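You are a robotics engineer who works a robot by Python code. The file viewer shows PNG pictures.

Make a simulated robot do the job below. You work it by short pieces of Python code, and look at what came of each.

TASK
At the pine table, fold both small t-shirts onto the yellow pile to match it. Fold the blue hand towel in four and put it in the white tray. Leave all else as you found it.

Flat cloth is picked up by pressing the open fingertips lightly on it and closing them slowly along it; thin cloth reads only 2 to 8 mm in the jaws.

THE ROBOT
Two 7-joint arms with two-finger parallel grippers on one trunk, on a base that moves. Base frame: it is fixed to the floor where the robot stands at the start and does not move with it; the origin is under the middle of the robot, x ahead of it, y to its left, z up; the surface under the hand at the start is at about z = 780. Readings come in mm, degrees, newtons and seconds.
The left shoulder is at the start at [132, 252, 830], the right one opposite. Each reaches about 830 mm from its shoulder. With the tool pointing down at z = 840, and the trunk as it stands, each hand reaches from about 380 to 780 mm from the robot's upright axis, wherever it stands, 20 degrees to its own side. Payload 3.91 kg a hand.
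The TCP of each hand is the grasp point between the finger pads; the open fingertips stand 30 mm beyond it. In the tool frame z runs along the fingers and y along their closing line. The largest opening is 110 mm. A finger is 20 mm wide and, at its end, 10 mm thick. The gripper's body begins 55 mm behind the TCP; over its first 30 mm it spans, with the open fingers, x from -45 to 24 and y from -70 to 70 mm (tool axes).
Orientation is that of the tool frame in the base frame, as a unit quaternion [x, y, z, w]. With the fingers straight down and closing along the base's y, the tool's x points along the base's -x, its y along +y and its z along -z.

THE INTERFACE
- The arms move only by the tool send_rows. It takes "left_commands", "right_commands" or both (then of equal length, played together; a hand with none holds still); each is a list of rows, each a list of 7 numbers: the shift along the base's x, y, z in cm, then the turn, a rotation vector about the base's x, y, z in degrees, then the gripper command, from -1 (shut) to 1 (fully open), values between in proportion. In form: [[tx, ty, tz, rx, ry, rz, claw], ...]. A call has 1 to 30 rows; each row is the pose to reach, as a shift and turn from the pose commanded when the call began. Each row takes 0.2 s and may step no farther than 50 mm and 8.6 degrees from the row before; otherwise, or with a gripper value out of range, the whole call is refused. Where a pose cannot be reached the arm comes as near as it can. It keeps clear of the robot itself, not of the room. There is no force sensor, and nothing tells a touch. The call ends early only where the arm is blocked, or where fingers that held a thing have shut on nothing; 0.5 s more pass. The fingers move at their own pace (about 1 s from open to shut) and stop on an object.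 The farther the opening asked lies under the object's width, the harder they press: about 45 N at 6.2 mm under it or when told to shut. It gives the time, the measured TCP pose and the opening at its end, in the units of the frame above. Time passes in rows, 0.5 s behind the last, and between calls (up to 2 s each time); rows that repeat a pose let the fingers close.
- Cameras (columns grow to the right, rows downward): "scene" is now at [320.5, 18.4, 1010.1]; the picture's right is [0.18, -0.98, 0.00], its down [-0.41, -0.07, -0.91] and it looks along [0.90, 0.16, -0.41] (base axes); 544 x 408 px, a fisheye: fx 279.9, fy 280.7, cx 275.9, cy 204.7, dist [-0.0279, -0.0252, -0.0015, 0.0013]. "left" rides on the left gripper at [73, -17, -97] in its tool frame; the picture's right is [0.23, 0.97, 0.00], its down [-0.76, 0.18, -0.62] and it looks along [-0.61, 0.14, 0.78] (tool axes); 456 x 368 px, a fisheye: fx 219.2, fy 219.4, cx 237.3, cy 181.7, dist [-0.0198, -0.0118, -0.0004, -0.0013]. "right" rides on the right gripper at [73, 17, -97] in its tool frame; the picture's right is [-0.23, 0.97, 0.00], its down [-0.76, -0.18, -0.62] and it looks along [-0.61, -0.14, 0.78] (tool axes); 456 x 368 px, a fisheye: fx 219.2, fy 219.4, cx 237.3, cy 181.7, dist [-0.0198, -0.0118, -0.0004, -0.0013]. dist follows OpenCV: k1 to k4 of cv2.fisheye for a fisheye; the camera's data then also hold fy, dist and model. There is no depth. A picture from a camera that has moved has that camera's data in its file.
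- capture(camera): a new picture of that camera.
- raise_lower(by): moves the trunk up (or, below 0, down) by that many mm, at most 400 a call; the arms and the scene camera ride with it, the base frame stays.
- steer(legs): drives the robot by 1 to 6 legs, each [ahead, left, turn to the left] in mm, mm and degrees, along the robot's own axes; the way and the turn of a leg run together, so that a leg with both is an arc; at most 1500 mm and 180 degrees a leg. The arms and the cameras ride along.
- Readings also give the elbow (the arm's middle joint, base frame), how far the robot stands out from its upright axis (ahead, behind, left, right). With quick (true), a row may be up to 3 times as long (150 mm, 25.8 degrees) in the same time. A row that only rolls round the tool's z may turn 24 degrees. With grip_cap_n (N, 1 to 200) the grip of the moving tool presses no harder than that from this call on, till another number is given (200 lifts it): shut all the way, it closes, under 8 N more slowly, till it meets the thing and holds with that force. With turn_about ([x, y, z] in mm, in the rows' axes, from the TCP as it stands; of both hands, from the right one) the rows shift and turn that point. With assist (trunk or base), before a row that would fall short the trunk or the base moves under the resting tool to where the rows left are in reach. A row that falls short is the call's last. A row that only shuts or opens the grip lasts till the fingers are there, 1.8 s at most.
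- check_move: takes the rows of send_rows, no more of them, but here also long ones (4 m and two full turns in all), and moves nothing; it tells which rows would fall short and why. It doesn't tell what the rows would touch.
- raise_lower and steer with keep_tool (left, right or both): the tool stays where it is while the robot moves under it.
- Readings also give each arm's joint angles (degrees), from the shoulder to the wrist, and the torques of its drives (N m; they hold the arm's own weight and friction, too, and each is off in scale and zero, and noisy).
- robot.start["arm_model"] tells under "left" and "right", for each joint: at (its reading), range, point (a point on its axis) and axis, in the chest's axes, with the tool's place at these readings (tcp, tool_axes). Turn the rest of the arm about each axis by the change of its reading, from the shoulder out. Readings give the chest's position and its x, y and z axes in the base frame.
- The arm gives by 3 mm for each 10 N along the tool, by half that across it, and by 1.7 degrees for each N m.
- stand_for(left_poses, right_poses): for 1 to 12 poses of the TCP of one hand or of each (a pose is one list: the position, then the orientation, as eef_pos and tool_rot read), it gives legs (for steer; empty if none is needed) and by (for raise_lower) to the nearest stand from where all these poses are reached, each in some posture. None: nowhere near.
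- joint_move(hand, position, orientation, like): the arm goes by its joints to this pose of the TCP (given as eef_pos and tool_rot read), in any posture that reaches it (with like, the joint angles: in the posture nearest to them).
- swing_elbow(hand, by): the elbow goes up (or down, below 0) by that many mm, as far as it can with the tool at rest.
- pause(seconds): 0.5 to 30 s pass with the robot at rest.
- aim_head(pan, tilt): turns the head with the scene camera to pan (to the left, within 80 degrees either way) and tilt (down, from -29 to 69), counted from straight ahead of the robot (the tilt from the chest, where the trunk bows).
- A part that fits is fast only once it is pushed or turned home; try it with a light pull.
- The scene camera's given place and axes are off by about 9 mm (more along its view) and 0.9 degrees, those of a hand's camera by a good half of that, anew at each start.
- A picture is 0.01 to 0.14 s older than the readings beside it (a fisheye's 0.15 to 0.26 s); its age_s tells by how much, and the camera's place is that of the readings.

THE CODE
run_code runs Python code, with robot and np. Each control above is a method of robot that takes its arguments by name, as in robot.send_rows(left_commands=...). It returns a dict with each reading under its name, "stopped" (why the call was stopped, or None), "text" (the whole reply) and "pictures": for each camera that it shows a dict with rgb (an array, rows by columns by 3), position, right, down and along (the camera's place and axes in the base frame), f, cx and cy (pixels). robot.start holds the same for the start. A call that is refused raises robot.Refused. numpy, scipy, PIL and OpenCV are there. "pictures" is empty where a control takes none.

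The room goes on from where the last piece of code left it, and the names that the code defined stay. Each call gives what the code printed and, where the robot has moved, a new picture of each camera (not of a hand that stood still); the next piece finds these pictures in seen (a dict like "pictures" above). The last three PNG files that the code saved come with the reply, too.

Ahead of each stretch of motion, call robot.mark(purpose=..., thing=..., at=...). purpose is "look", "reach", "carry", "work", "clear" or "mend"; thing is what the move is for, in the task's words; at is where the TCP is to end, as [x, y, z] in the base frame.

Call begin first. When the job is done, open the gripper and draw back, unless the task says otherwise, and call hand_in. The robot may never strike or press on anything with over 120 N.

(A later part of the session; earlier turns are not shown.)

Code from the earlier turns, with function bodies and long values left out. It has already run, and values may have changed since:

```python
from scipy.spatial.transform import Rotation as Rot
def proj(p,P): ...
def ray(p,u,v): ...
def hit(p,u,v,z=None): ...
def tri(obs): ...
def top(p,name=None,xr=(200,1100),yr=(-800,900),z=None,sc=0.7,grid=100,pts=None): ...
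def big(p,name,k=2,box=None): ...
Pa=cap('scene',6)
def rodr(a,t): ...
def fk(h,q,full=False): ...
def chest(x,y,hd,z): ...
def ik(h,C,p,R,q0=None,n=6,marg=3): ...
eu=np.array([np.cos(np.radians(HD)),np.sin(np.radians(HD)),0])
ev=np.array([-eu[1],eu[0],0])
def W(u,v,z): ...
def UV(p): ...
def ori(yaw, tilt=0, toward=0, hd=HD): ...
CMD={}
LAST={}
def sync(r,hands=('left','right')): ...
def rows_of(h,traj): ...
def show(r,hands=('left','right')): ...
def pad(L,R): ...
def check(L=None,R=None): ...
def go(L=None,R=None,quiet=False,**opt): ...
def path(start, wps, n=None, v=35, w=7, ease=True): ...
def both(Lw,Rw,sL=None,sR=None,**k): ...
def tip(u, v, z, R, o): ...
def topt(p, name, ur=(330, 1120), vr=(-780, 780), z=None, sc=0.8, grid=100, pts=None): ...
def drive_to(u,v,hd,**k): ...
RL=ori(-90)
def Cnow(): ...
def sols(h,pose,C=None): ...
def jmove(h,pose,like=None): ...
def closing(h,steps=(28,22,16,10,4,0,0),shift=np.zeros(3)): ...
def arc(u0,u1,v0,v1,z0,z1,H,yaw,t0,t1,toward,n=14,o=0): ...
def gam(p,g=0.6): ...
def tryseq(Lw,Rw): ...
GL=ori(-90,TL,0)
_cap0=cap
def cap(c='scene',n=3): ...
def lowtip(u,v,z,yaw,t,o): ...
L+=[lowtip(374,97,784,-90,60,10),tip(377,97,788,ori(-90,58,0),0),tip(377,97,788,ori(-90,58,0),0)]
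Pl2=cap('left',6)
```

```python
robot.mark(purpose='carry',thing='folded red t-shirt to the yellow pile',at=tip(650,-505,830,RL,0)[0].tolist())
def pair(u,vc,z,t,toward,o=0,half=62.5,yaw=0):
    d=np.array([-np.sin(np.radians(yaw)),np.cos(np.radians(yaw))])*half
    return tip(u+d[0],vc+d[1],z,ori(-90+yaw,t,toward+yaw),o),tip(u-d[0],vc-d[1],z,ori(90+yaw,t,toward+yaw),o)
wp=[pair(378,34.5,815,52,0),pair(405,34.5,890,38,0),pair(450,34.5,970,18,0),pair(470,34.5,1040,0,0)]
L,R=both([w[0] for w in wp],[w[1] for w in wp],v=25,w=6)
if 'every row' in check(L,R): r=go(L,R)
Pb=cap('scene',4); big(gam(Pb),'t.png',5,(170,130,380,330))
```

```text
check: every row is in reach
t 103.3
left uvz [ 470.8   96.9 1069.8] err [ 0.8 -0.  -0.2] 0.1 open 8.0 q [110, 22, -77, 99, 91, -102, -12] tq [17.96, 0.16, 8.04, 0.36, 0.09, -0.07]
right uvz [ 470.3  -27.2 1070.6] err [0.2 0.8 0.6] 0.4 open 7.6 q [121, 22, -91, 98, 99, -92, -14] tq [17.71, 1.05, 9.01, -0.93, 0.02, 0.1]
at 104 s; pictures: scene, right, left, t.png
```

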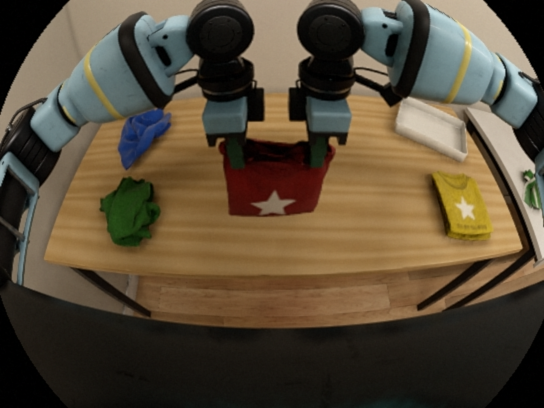

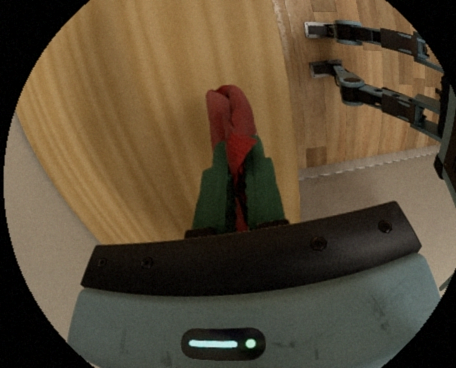

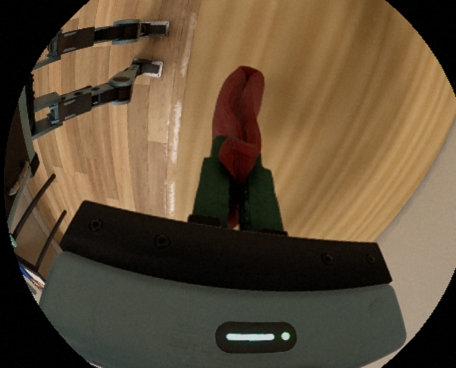

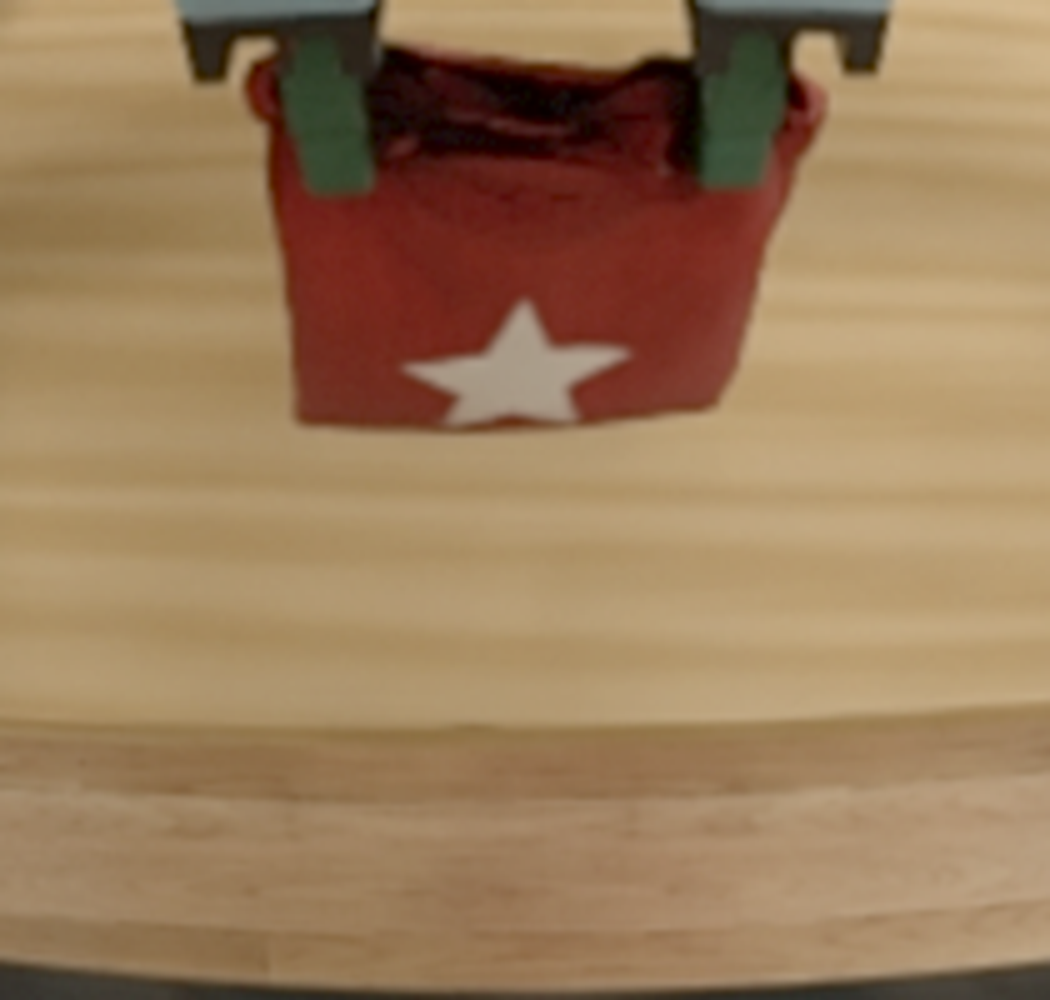

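```python
x,y,h=LAST['robot x, y, heading']; b=UV([x,y])
for bx in (150,175,200):
    wp=[pair(b[0]+492-bx,b[1],1010,0,180),pair(b[0]+520-bx,b[1],950,8,180),pair(b[0]+610-bx,b[1],880,25,180),pair(b[0]+660-bx,b[1],830,35,180),pair(b[0]+700-bx,b[1],850,30,180)]
    print(bx); tryseq([w[0] for w in wp],[w[1] for w in wp])
```

```text
150
check: left hand would fall short: row 9, 10 (row 9: the arm is stretched; short by 9.0 mm and 0.0 degrees; the last pose is in reach with the trunk moved by -50.0 mm; with assist the robot looks for a place from which the rows are in reach)
right hand would fall short: row 9, 10 (row 9: the arm is stretched; short by 15.0 mm and 1.0 degrees; the last pose is in reach with the trunk moved by -50.0 mm; with assist the robot looks for a place from which the rows are in reach)
175
check: every row is in reach
200
check: every row is in reach
at 104 s; pictures: scene
```

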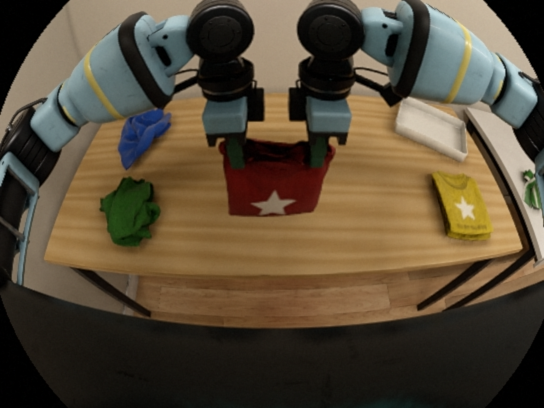

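```python
T=UV([185,-457]); r=drive_to(T[0],T[1],0.0); show(r); print(r['left_eef_pos'],r['right_eef_pos'],r['robot x, y, heading'])
Pb=cap('scene',3); Pl=cap('left',2); Pr=cap('right',2)
top(gam(Pb),'t.png',xr=(400,1100),yr=(-750,-250),z=811,sc=1.4,grid=50)
top(gam(Pl),'a.png',xr=(430,780),yr=(-620,-300),z=811,sc=2.2,grid=50)
top(gam(Pr),'b.png',xr=(430,780),yr=(-620,-300),z=811,sc=2.2,grid=50)
```

```text
stopped None base uv [ 138.9 -456.5] heading -0.1 t 108.9
left uvz [ 608.3 -443.5 1069.7] err [0. 0. 0.] 0.0 open 8.0 q [110, 22, -77, 99, 91, -102, -12] tq [18.58, -0.19, 8.32, -0.2, 0.2, -0.19]
right uvz [ 596.9 -567.7 1070. ] err [0. 0. 0.] 0.0 open 7.6 q [120, 22, -91, 98, 100, -92, -15] tq [18.12, 1.09, 9.45, -1.15, 0.15, 0.08]
[648.0, -383.2, 1069.7] [648.6, -507.9, 1070.0] [182.0, -441.1, -0.1]
at 109 s; pictures: scene, right, left, t.png, a.png, b.png
```

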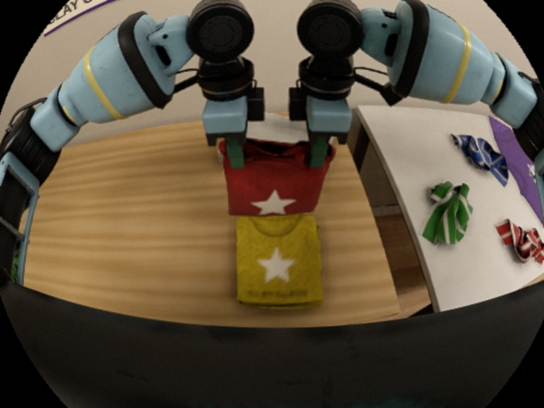

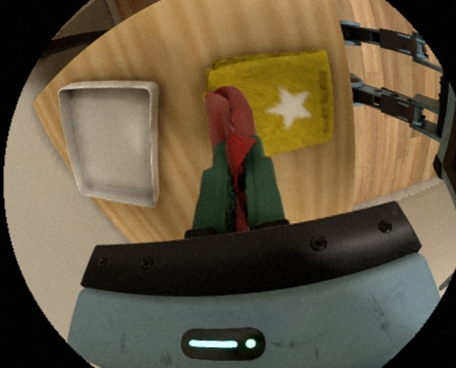

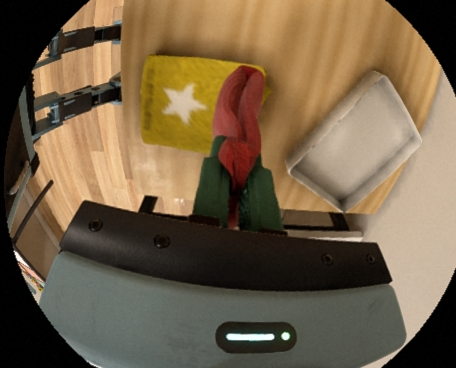

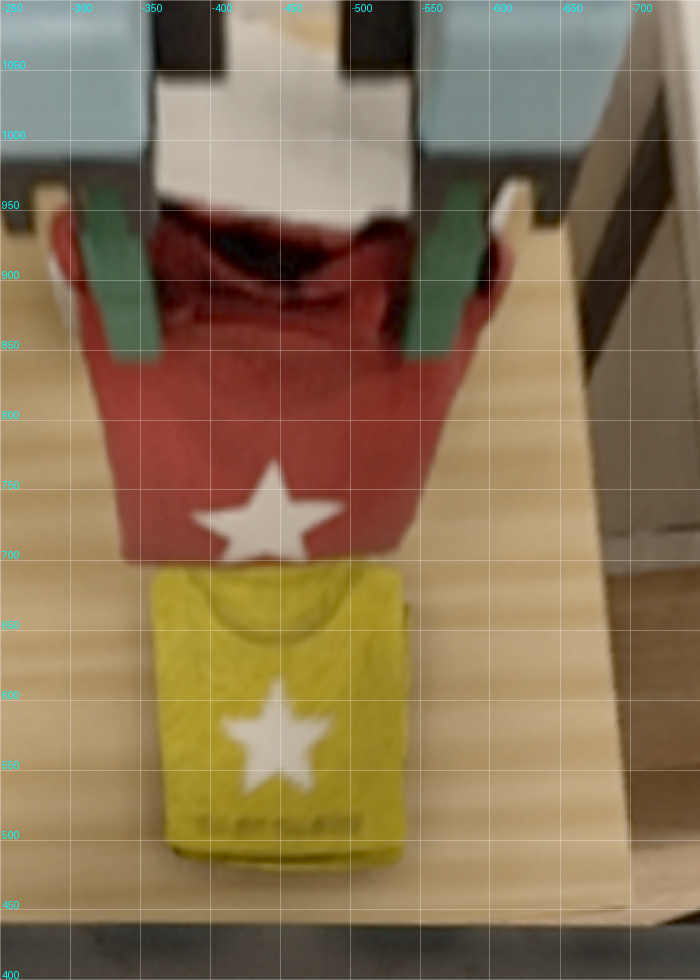

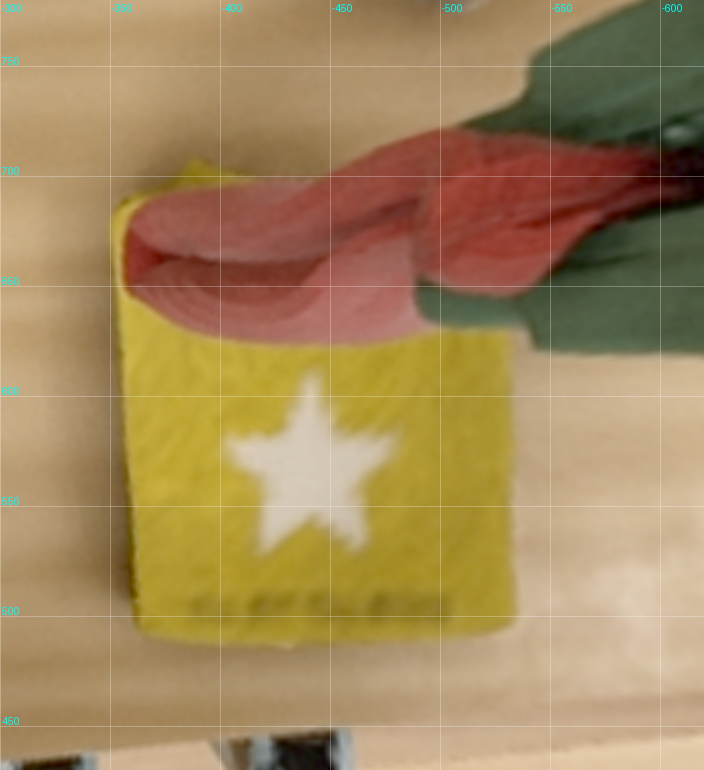

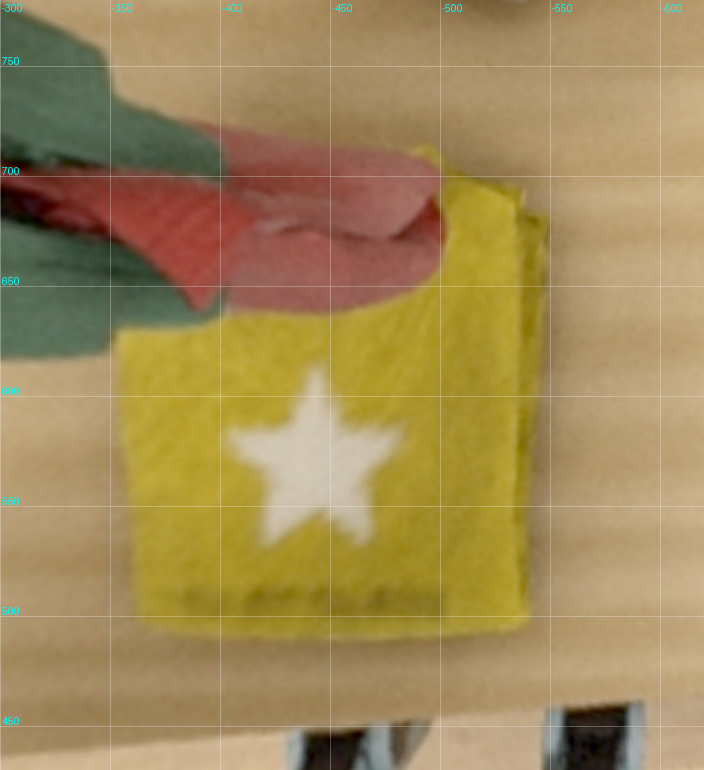

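```python
def tipb(x,y,z,R,o): return (np.array([x,y,z],float)-R.apply([0,0,30]),R,o)
def pb(xl,xr,yc,zl,zr,t,o=0,half=62.3,hd=0):
    return tipb(xl,yc+half,zl,ori(-90,t,180,hd),o),tipb(xr,yc-half,zr,ori(90,t,180,hd),o)
wp=[pb(560,555,-452,1030,1035,0),pb(484,474,-461,1003,1011,0),pb(480,470,-461,983,992,0)]
L,R=both([w[0] for w in wp],[w[1] for w in wp],v=22,w=6)
if 'every row' in check(L,R): r=go(L,R)
Pb=cap('scene',2); Pl=cap('left',2); Pr=cap('right',2)
top(gam(Pl),'a.png',xr=(430,780),yr=(-620,-300),z=811,sc=2.2,grid=50)
top(gam(Pr),'b.png',xr=(430,780),yr=(-620,-300),z=811,sc=2.2,grid=50)
```

```text
check: every row is in reach
t 112.4
left uvz [ 439.3 -441.5 1013.5] err [-0.4  1.3  0.5] 0.2 open 8.0 q [108, 22, -85, 131, 90, -95, 19] tq [13.92, 0.47, 6.76, -0.34, 0.12, -0.04]
right uvz [ 417.9 -564.7 1022.2] err [0.1 1.3 0.2] 0.2 open 7.6 q [119, 27, -93, 136, 96, -85, 18] tq [12.58, 0.77, 7.28, -1.15, 0.05, 0.04]
at 113 s; pictures: scene, right, left, a.png, b.png
```

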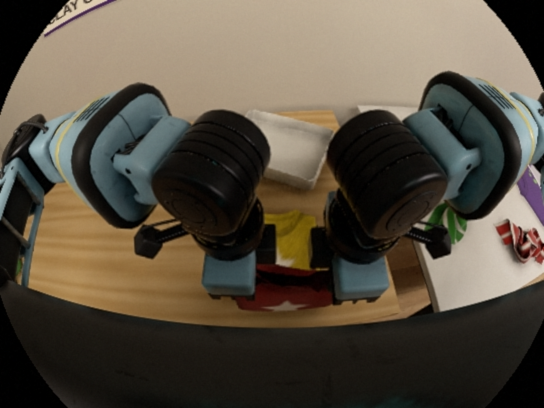

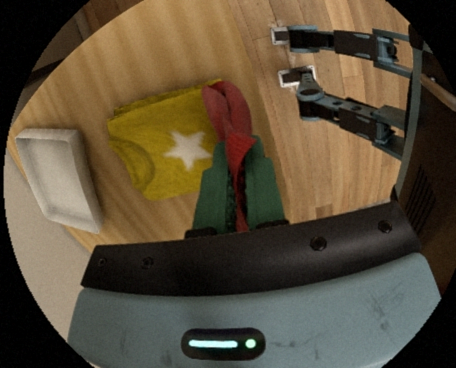

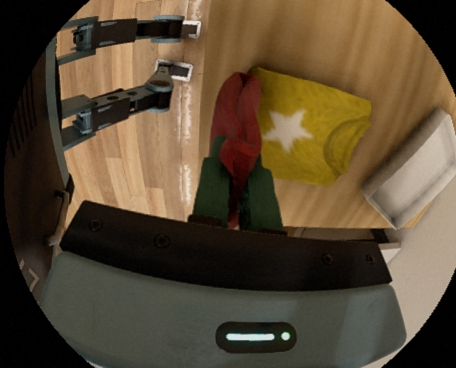

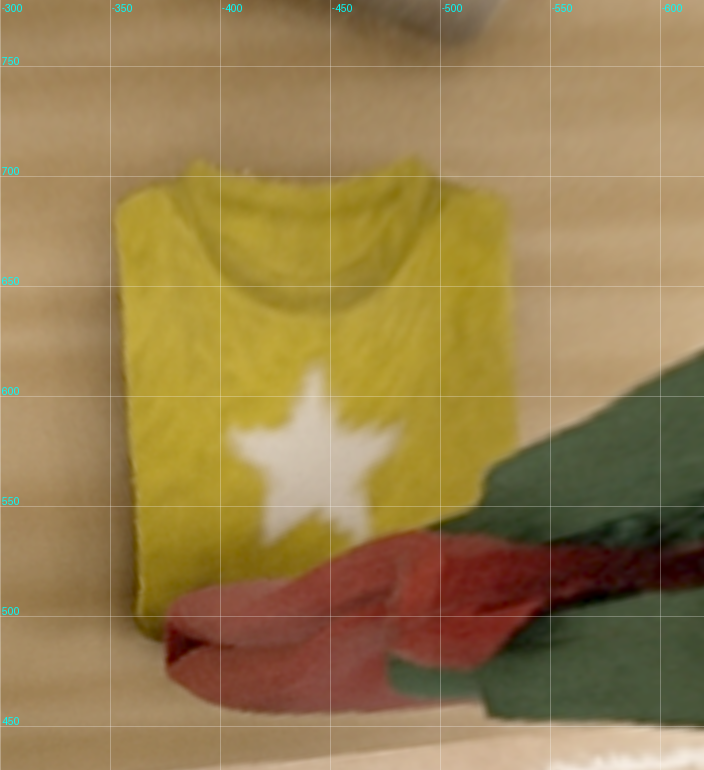

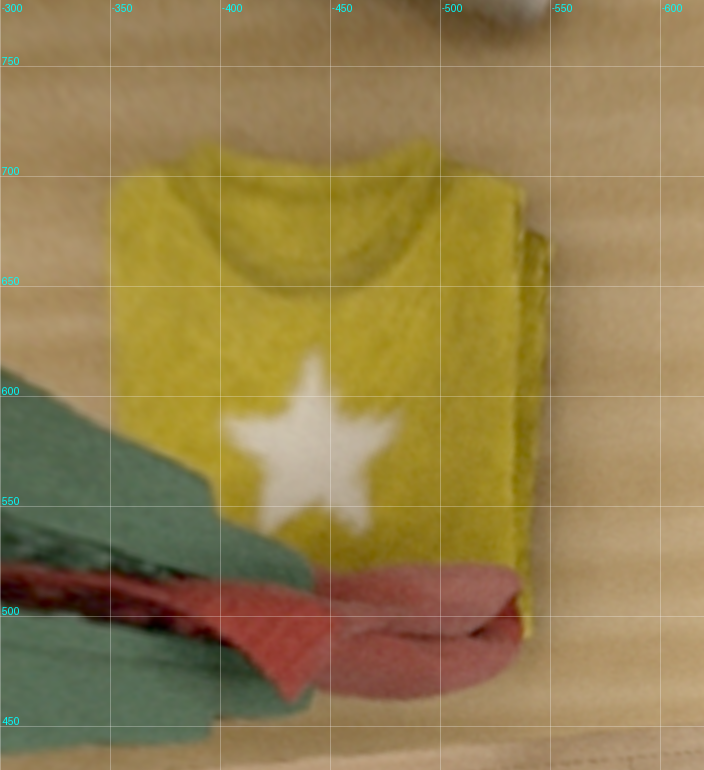

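```python
wp=[pb(484,476,-455,976,985,3)]
for a,sl,t,yc in ((12,10,10,-453),(30,14,20,-450),(50,12,30,-446),(68,8,35,-443),(80,5,38,-442)):
    s,c=np.sin(np.radians(a)),np.cos(np.radians(a))
    wp.append(pb(493+(163-sl)*s,493+(173-sl)*s,yc,820+(163-sl)*c,820+(173-sl)*c,t))
L,R=both([w[0] for w in wp],[w[1] for w in wp],v=20,w=6)
if 'every row' in check(L,R): r=go(L,R)
Pb=cap('scene',2); Pl=cap('left',2); Pr=cap('right',2)
big(gam(Pl),'a.png',3,(40,20,360,240)); big(gam(Pr),'b.png',3,(120,20,440,240))
top(gam(Pb),'t.png',xr=(430,780),yr=(-620,-300),z=820,sc=2.2,grid=50)
```

```text
check: every row is in reach
t 116.6
left uvz [ 627.2 -440.9  871.1] err [-0.5  0.9  0. ] 0.1 open 8.0 q [93, 6, -89, 50, 104, -105, -44] tq [20.5, -0.72, 5.84, 1.49, 0.51, -0.56]
right uvz [ 625.2 -565.6  872.4] err [-0.4  1.2 -0.4] 0.3 open 7.6 q [96, 2, -96, 43, 110, -103, -48] tq [21.24, 0.2, 6.33, 0.58, 0.37, -0.35]
at 118 s; pictures: scene, right, left, a.png, b.png, t.png
```

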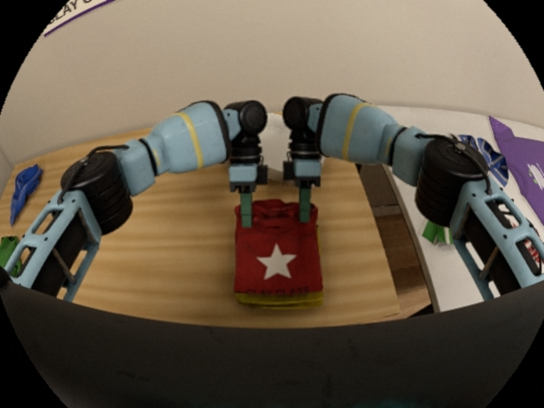

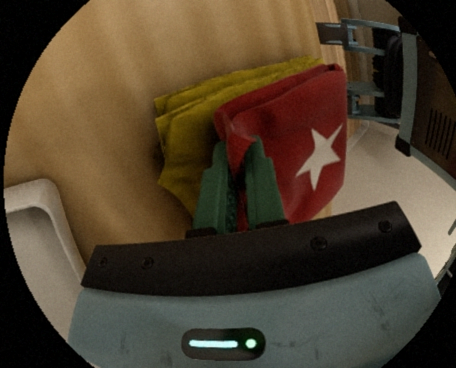

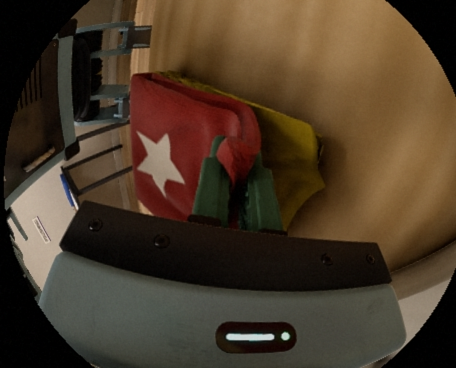

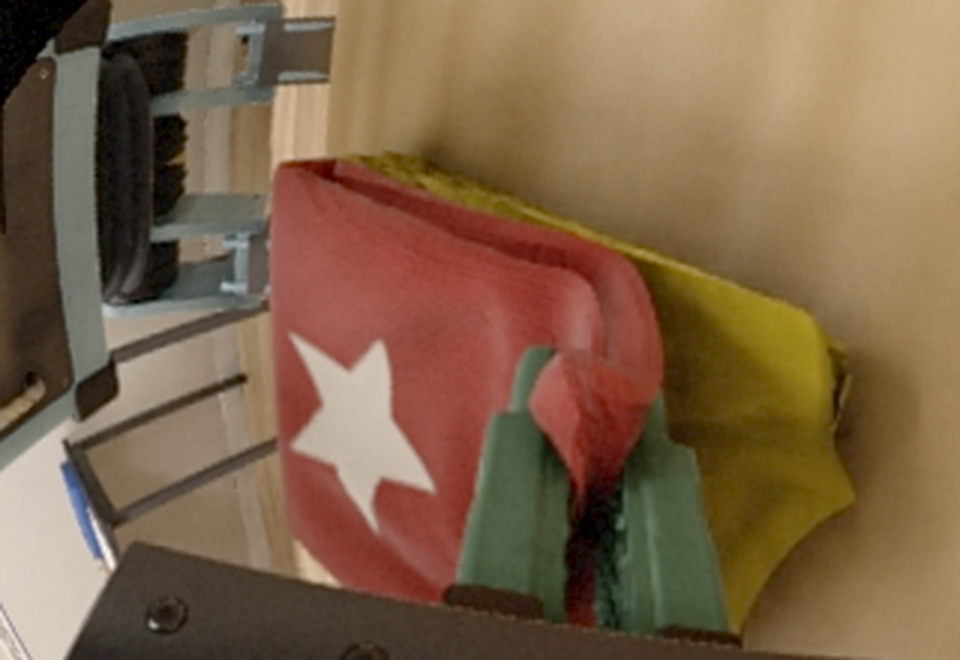

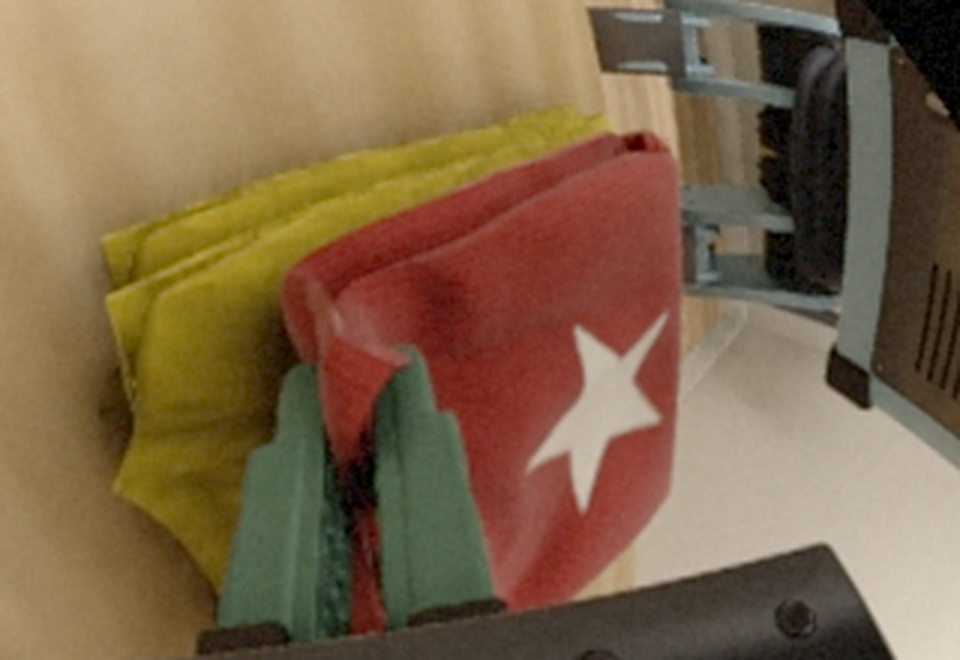

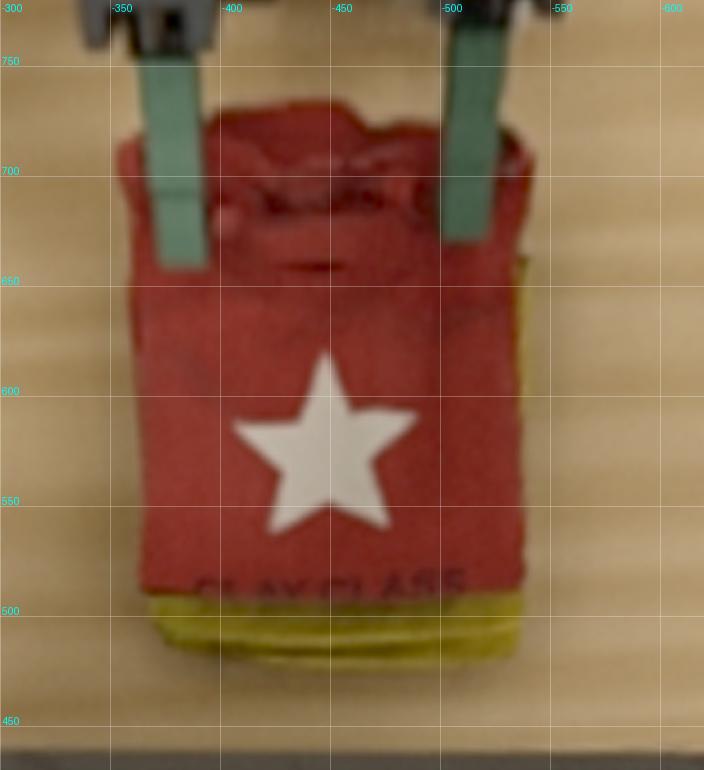

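```python
Pa2=dict(Pa); Pa2['position']=Pa['position']+np.array([4,11,0])
print(tri([(Pa2,309.5,170),(Pr,50,184)]))
big(Pa,'a.png',8,(220,130,320,195)); big(gam(Pr),'b.png',6,(0,160,110,290))
```

```text
(array([ 789.18646423, -536.45501318,  812.95946116]), [7.8, 7.8])
at 118 s; pictures: a.png, b.png
```

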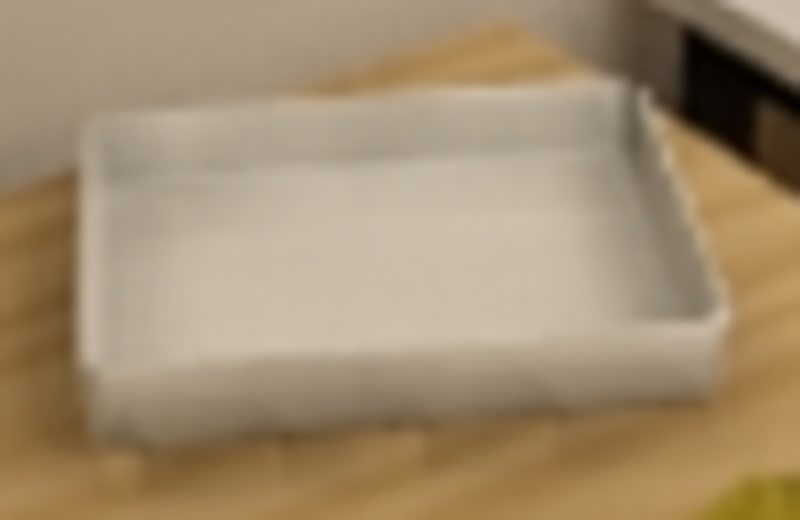

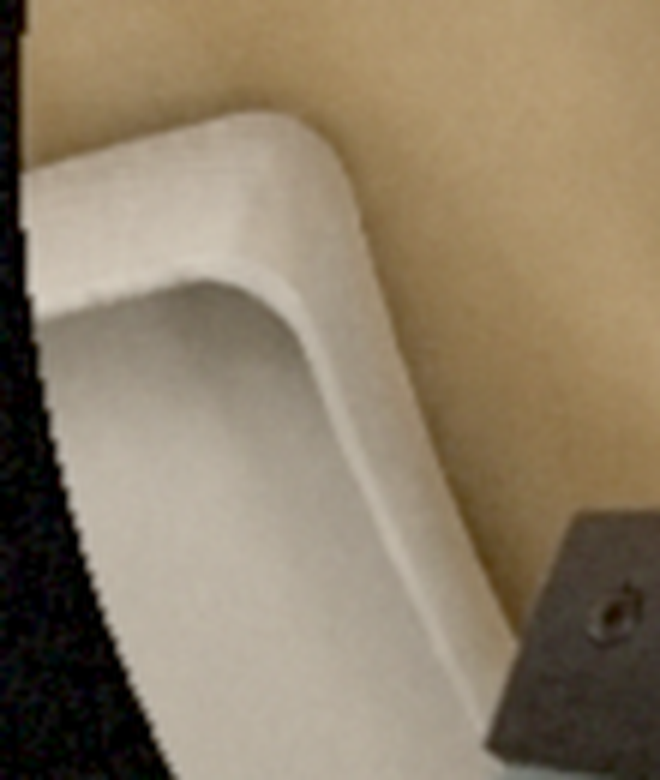

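```python
wp=[pb(654,664,-441.5,831,831,37)]
L,R=both([w[0] for w in wp],[w[1] for w in wp],n=3,ease=False)
wp2=[pb(655,665,-441.5,831,831,37,o=24),pb(680,688,-441.5,834,834,30,o=26),pb(708,714,-441.5,836,836,20,o=26),pb(722,724,-441.5,870,870,8,o=26,half=66)]
L2,R2=both([w[0] for w in wp2[1:]],[w[1] for w in wp2[1:]],sL=wp2[0][0],sR=wp2[0][1],v=16,w=5)
L2=[wp2[0][0]]*2+L2; R2=[wp2[0][1]]*2+R2
if 'every row' in check(L+L2,R+R2):
    go(L,R)
    robot.mark(purpose='clear',thing='red t-shirt on the yellow pile',at=wp2[-1][0][0].tolist())
    r=go(L2,R2)
Pb=cap('scene',3); Pl=cap('left',2); Pr=cap('right',2)
big(gam(Pl),'a.png',3,(20,20,340,240)); big(gam(Pr),'b.png',3,(130,20,450,240))
top(gam(Pb),'t.png',xr=(430,780),yr=(-620,-300),z=825,sc=2.2,grid=50)
```

```text
check: every row is in reach
t 119.3
left uvz [ 631.5 -440.9  857.7] err [-1.3  0.9  2.7] 0.4 open 8.0 q [92, 5, -89, 46, 102, -104, -46] tq [18.15, -1.3, 3.98, 0.51, -0.17, 0.24]
right uvz [ 630.1 -565.2  859.1] err [-0.7  1.6  4.1] 0.8 open 8.0 q [95, -1, -97, 36, 109, -104, -52] tq [16.23, -0.45, 3.87, -0.43, -0.48, 0.65]
t 122.7
left uvz [ 686.7 -441.9  899.7] err [-0.3  1.5 -0. ] 0.4 open 24.0 q [100, 15, -91, 70, 88, -88, -35] tq [20.98, -0.99, 7.76, 0.23, 0.26, -0.26]
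right uvz [ 675.8 -573.4  900.2] err [-0.6  1.5  0.5] 0.3 open 26.4 q [106, 12, -102, 67, 97, -81, -36] tq [20.26, 0.88, 8.55, -0.42, 0.2, -0.11]
at 123 s; pictures: scene, right, left, a.png, b.png, t.png
```

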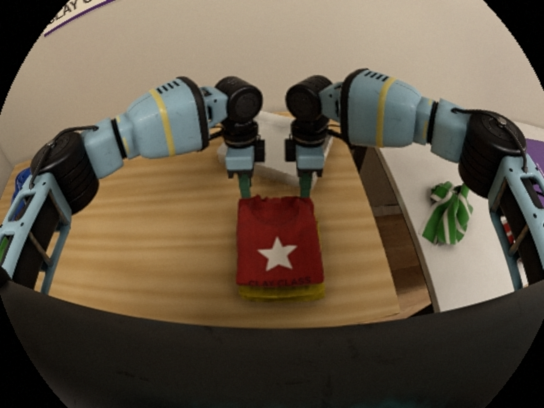

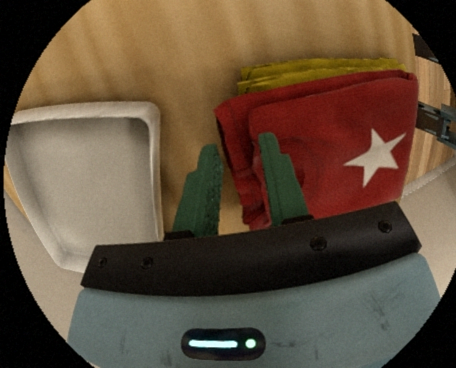

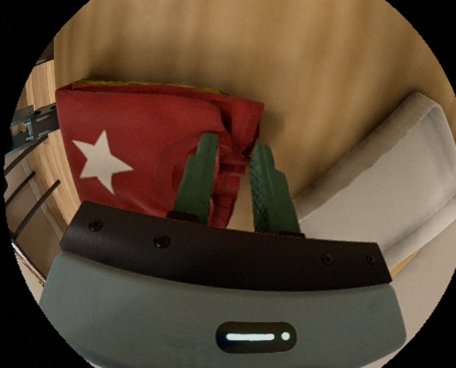

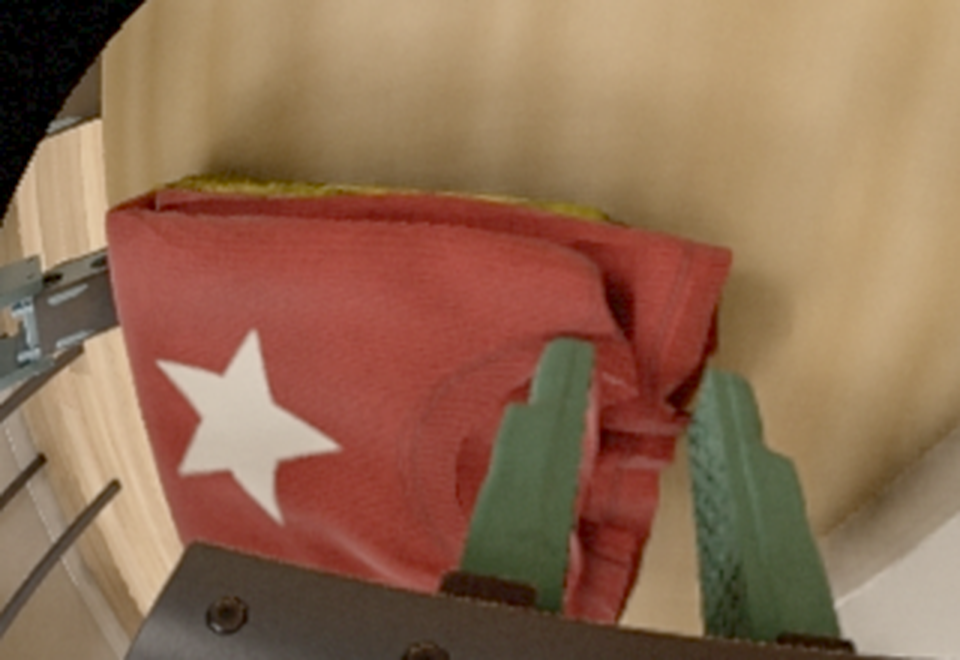

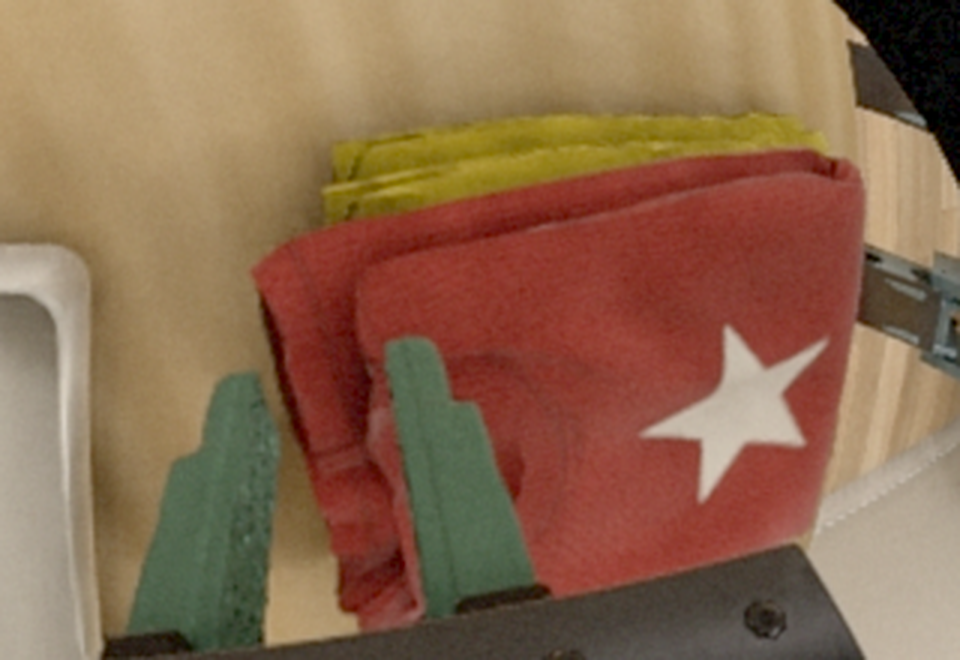

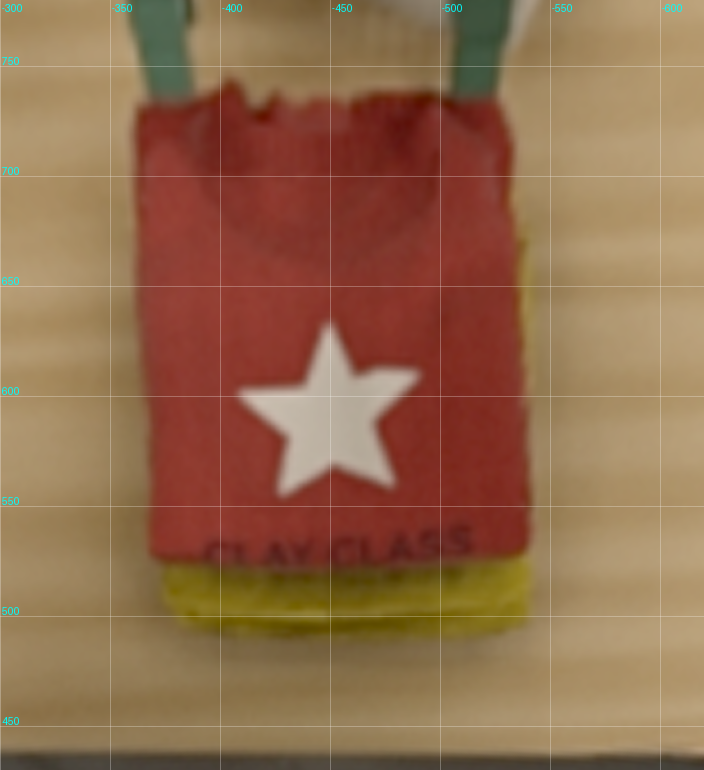

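```python
top(gam(Pl),'a.png',xr=(450,790),yr=(-600,-300),z=822,sc=2.6,grid=20)
top(gam(Pr),'b.png',xr=(450,790),yr=(-600,-300),z=822,sc=2.6,grid=20)
print('star',tri([(Pl,20+240/3,20+428/3),(Pr,130+742/3,20+413/3),(Pb,277.3,255)]))
print('yellow far right corners',hit(Pr,130+335/3,20+143/3,783).round(),hit(Pr,130+323/3,20+188/3,797).round())
print('yellow near right',hit(Pr,130+790/3,20+117/3,786).round(),hit(Pr,130+822/3,20+135/3,802).round())
big(gam(Pb),'t.png',8,(220,185,340,310))
```

```text
star (array([ 579.61306994, -446.69567935,  845.26291581]), [2.4, 2.0, 3.2])
yellow far right corners [ 698. -547.  783.] [ 707. -536.  797.]
yellow near right [ 500. -540.  786.] [ 495. -536.  802.]
at 123 s; pictures: a.png, b.png, t.png
```

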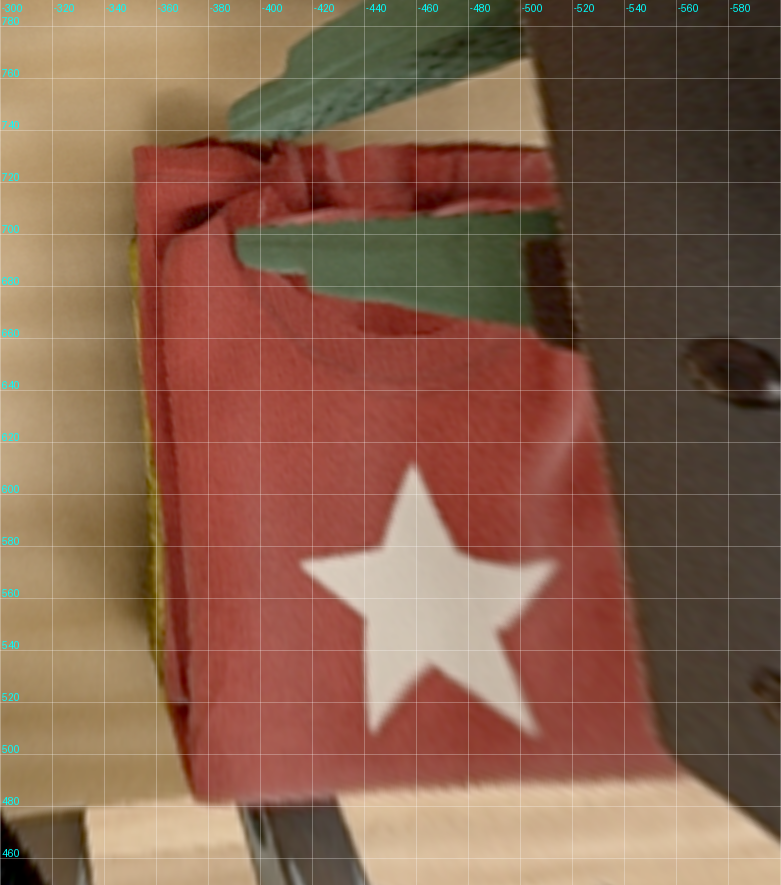

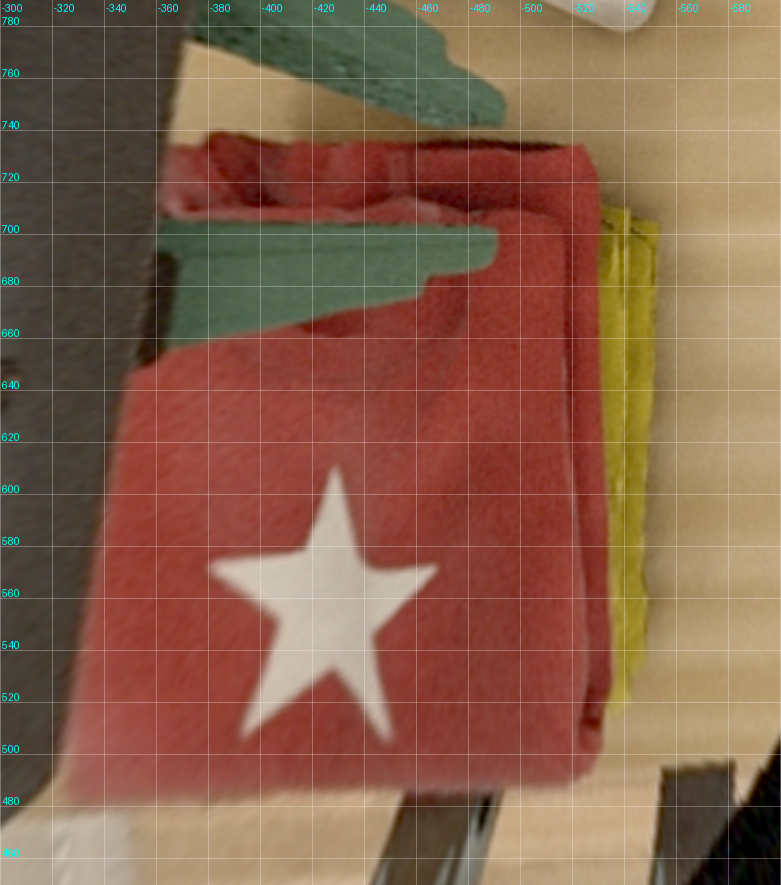

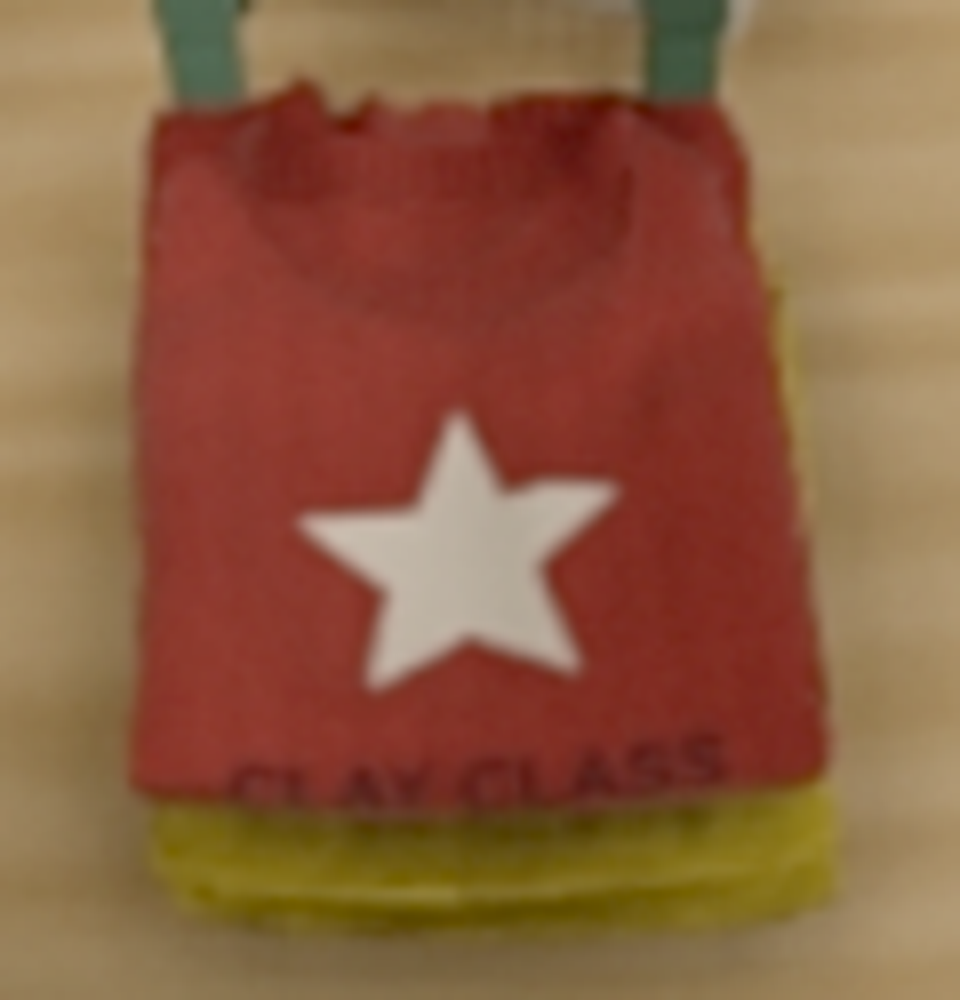

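```python
robot.mark(purpose='work',thing='red t-shirt on the pile, pat flat',at=tipb(555,-375,822,ori(-90,0,0,0),60)[0].tolist())
def pv(x,z,o,half=70,yc=-446): return pb(x,x,yc,z,z+1,0,o=o,half=half)
def run_pairs(wp,**k):
    return both([w[0] for w in wp],[w[1] for w in wp],**k)
L,R=run_pairs([pv(690,866,60,64,-442),pv(672,850,60,64,-442),pv(672,822,60,64,-442)],v=18)
L2,R2=run_pairs([pv(672,850,60,66,-443),pv(640,868,60,70,-446),pv(575,866,60,70,-449),pv(562,850,60,70,-450),pv(562,822,60,70,-450)],sL=L[-1],sR=R[-1],v=24)
if 'every row' in check(L+L2,R+R2):
    go(L,R); r=go(L2,R2)
Pb=cap('scene',2); Pl=cap('left',2); Pr=cap('right',2)
big(gam(Pl),'a.png',3,(120,20,440,240)); big(gam(Pr),'b.png',3,(20,20,340,240))
```

```text
check: every row is in reach
t 125.2
left uvz [ 632.2 -439.3  859.1] err [-0.6  1.3  7.1] 0.2 open 58.0 q [96, 21, -96, 89, 77, -80, -20] tq [11.36, -1.3, 3.75, 0.41, -0.07, 0.56]
right uvz [ 619.9 -566.8  860.9] err [-0.6  1.2  7.9] 0.5 open 60.0 q [105, 17, -107, 87, 85, -72, -19] tq [12.09, -0.53, 4.41, 0.52, -0.03, 0.76]
t 128.2
left uvz [ 522.  -431.1  860.3] err [-1.1  0.9  8.3] 0.8 open 60.0 q [95, 26, -98, 113, 70, -82, 0] tq [8.41, 0.77, 1.79, -0.25, 0.15, 0.28]
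right uvz [ 508.8 -569.1  860.7] err [-1.   2.3  7.7] 0.9 open 59.6 q [106, 24, -110, 114, 76, -71, 2] tq [9.5, 0.83, 3.31, 0.38, 0.16, 0.35]
at 128 s; pictures: scene, right, left, a.png, b.png
```

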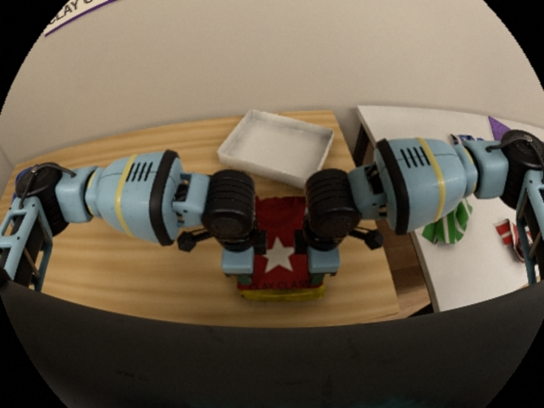

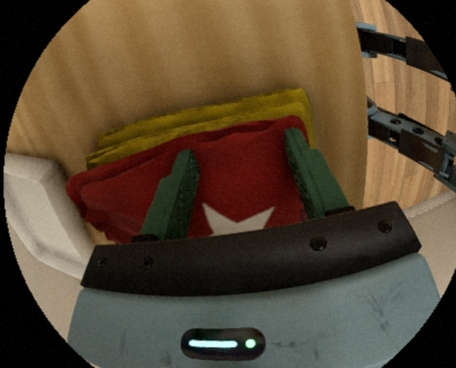

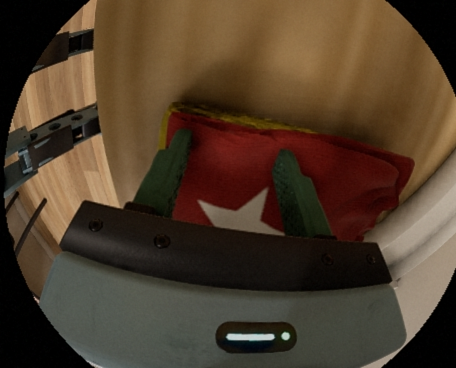

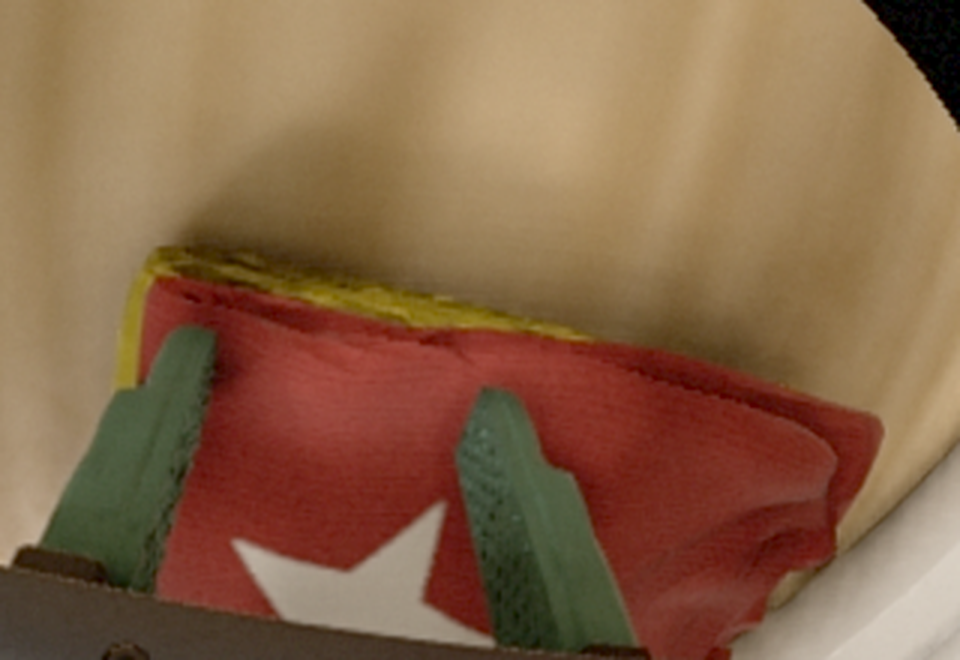

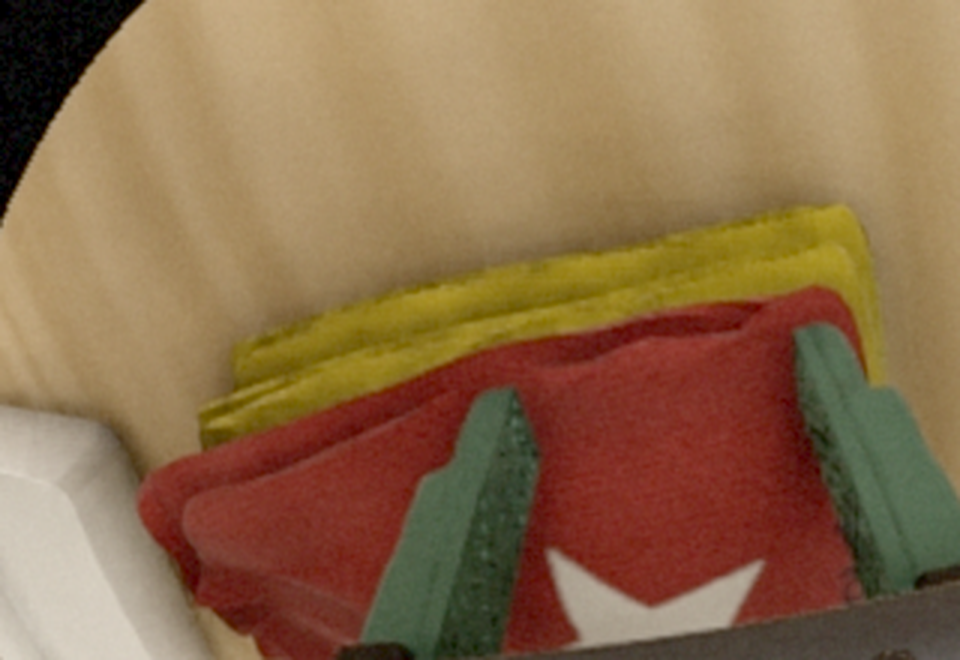

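```python
robot.mark(purpose='clear',thing='red t-shirt on the pile',at=tipb(600,-250,950,ori(-90,0,0,0),60)[0].tolist())
L,R=both([tipb(562,-380,860,ori(-90,0,0,0),60),tipb(575,-330,915,ori(-90,0,0,0),60),tipb(590,-240,950,ori(-90,0,0,0),60)],[tipb(562,-520,860,ori(90,0,0,0),60),tipb(575,-570,915,ori(90,0,0,0),60),tipb(590,-650,950,ori(90,0,0,0),60)],v=35)
if 'every row' in check(L,R): r=go(L,R)
Pb=cap('scene',4); Pl=cap('left',3); Pr=cap('right',3)
big(gam(Pb),'t.png',8,(220,185,340,310)); big(gam(Pl),'a.png',5,(130,120,330,240)); big(gam(Pr),'b.png',5,(130,120,330,240))
```

```text
check: every row is in reach
t 130.5
left uvz [ 564.  -293.8  980.9] err [-0.4  1.6  0.9] 0.6 open 60.8 q [107, 51, -89, 123, 87, -89, -18] tq [14.59, -0.04, 7.68, 0.33, 0.01, -0.16]
right uvz [ 524.4 -702.   980.7] err [-0.7  1.5  0.7] 0.2 open 60.0 q [119, 49, -104, 122, 91, -81, -18] tq [14.74, -0.24, 8.52, -0.42, -0.05, -0.04]
at 130 s; pictures: scene, right, left, t.png, a.png, b.png
```

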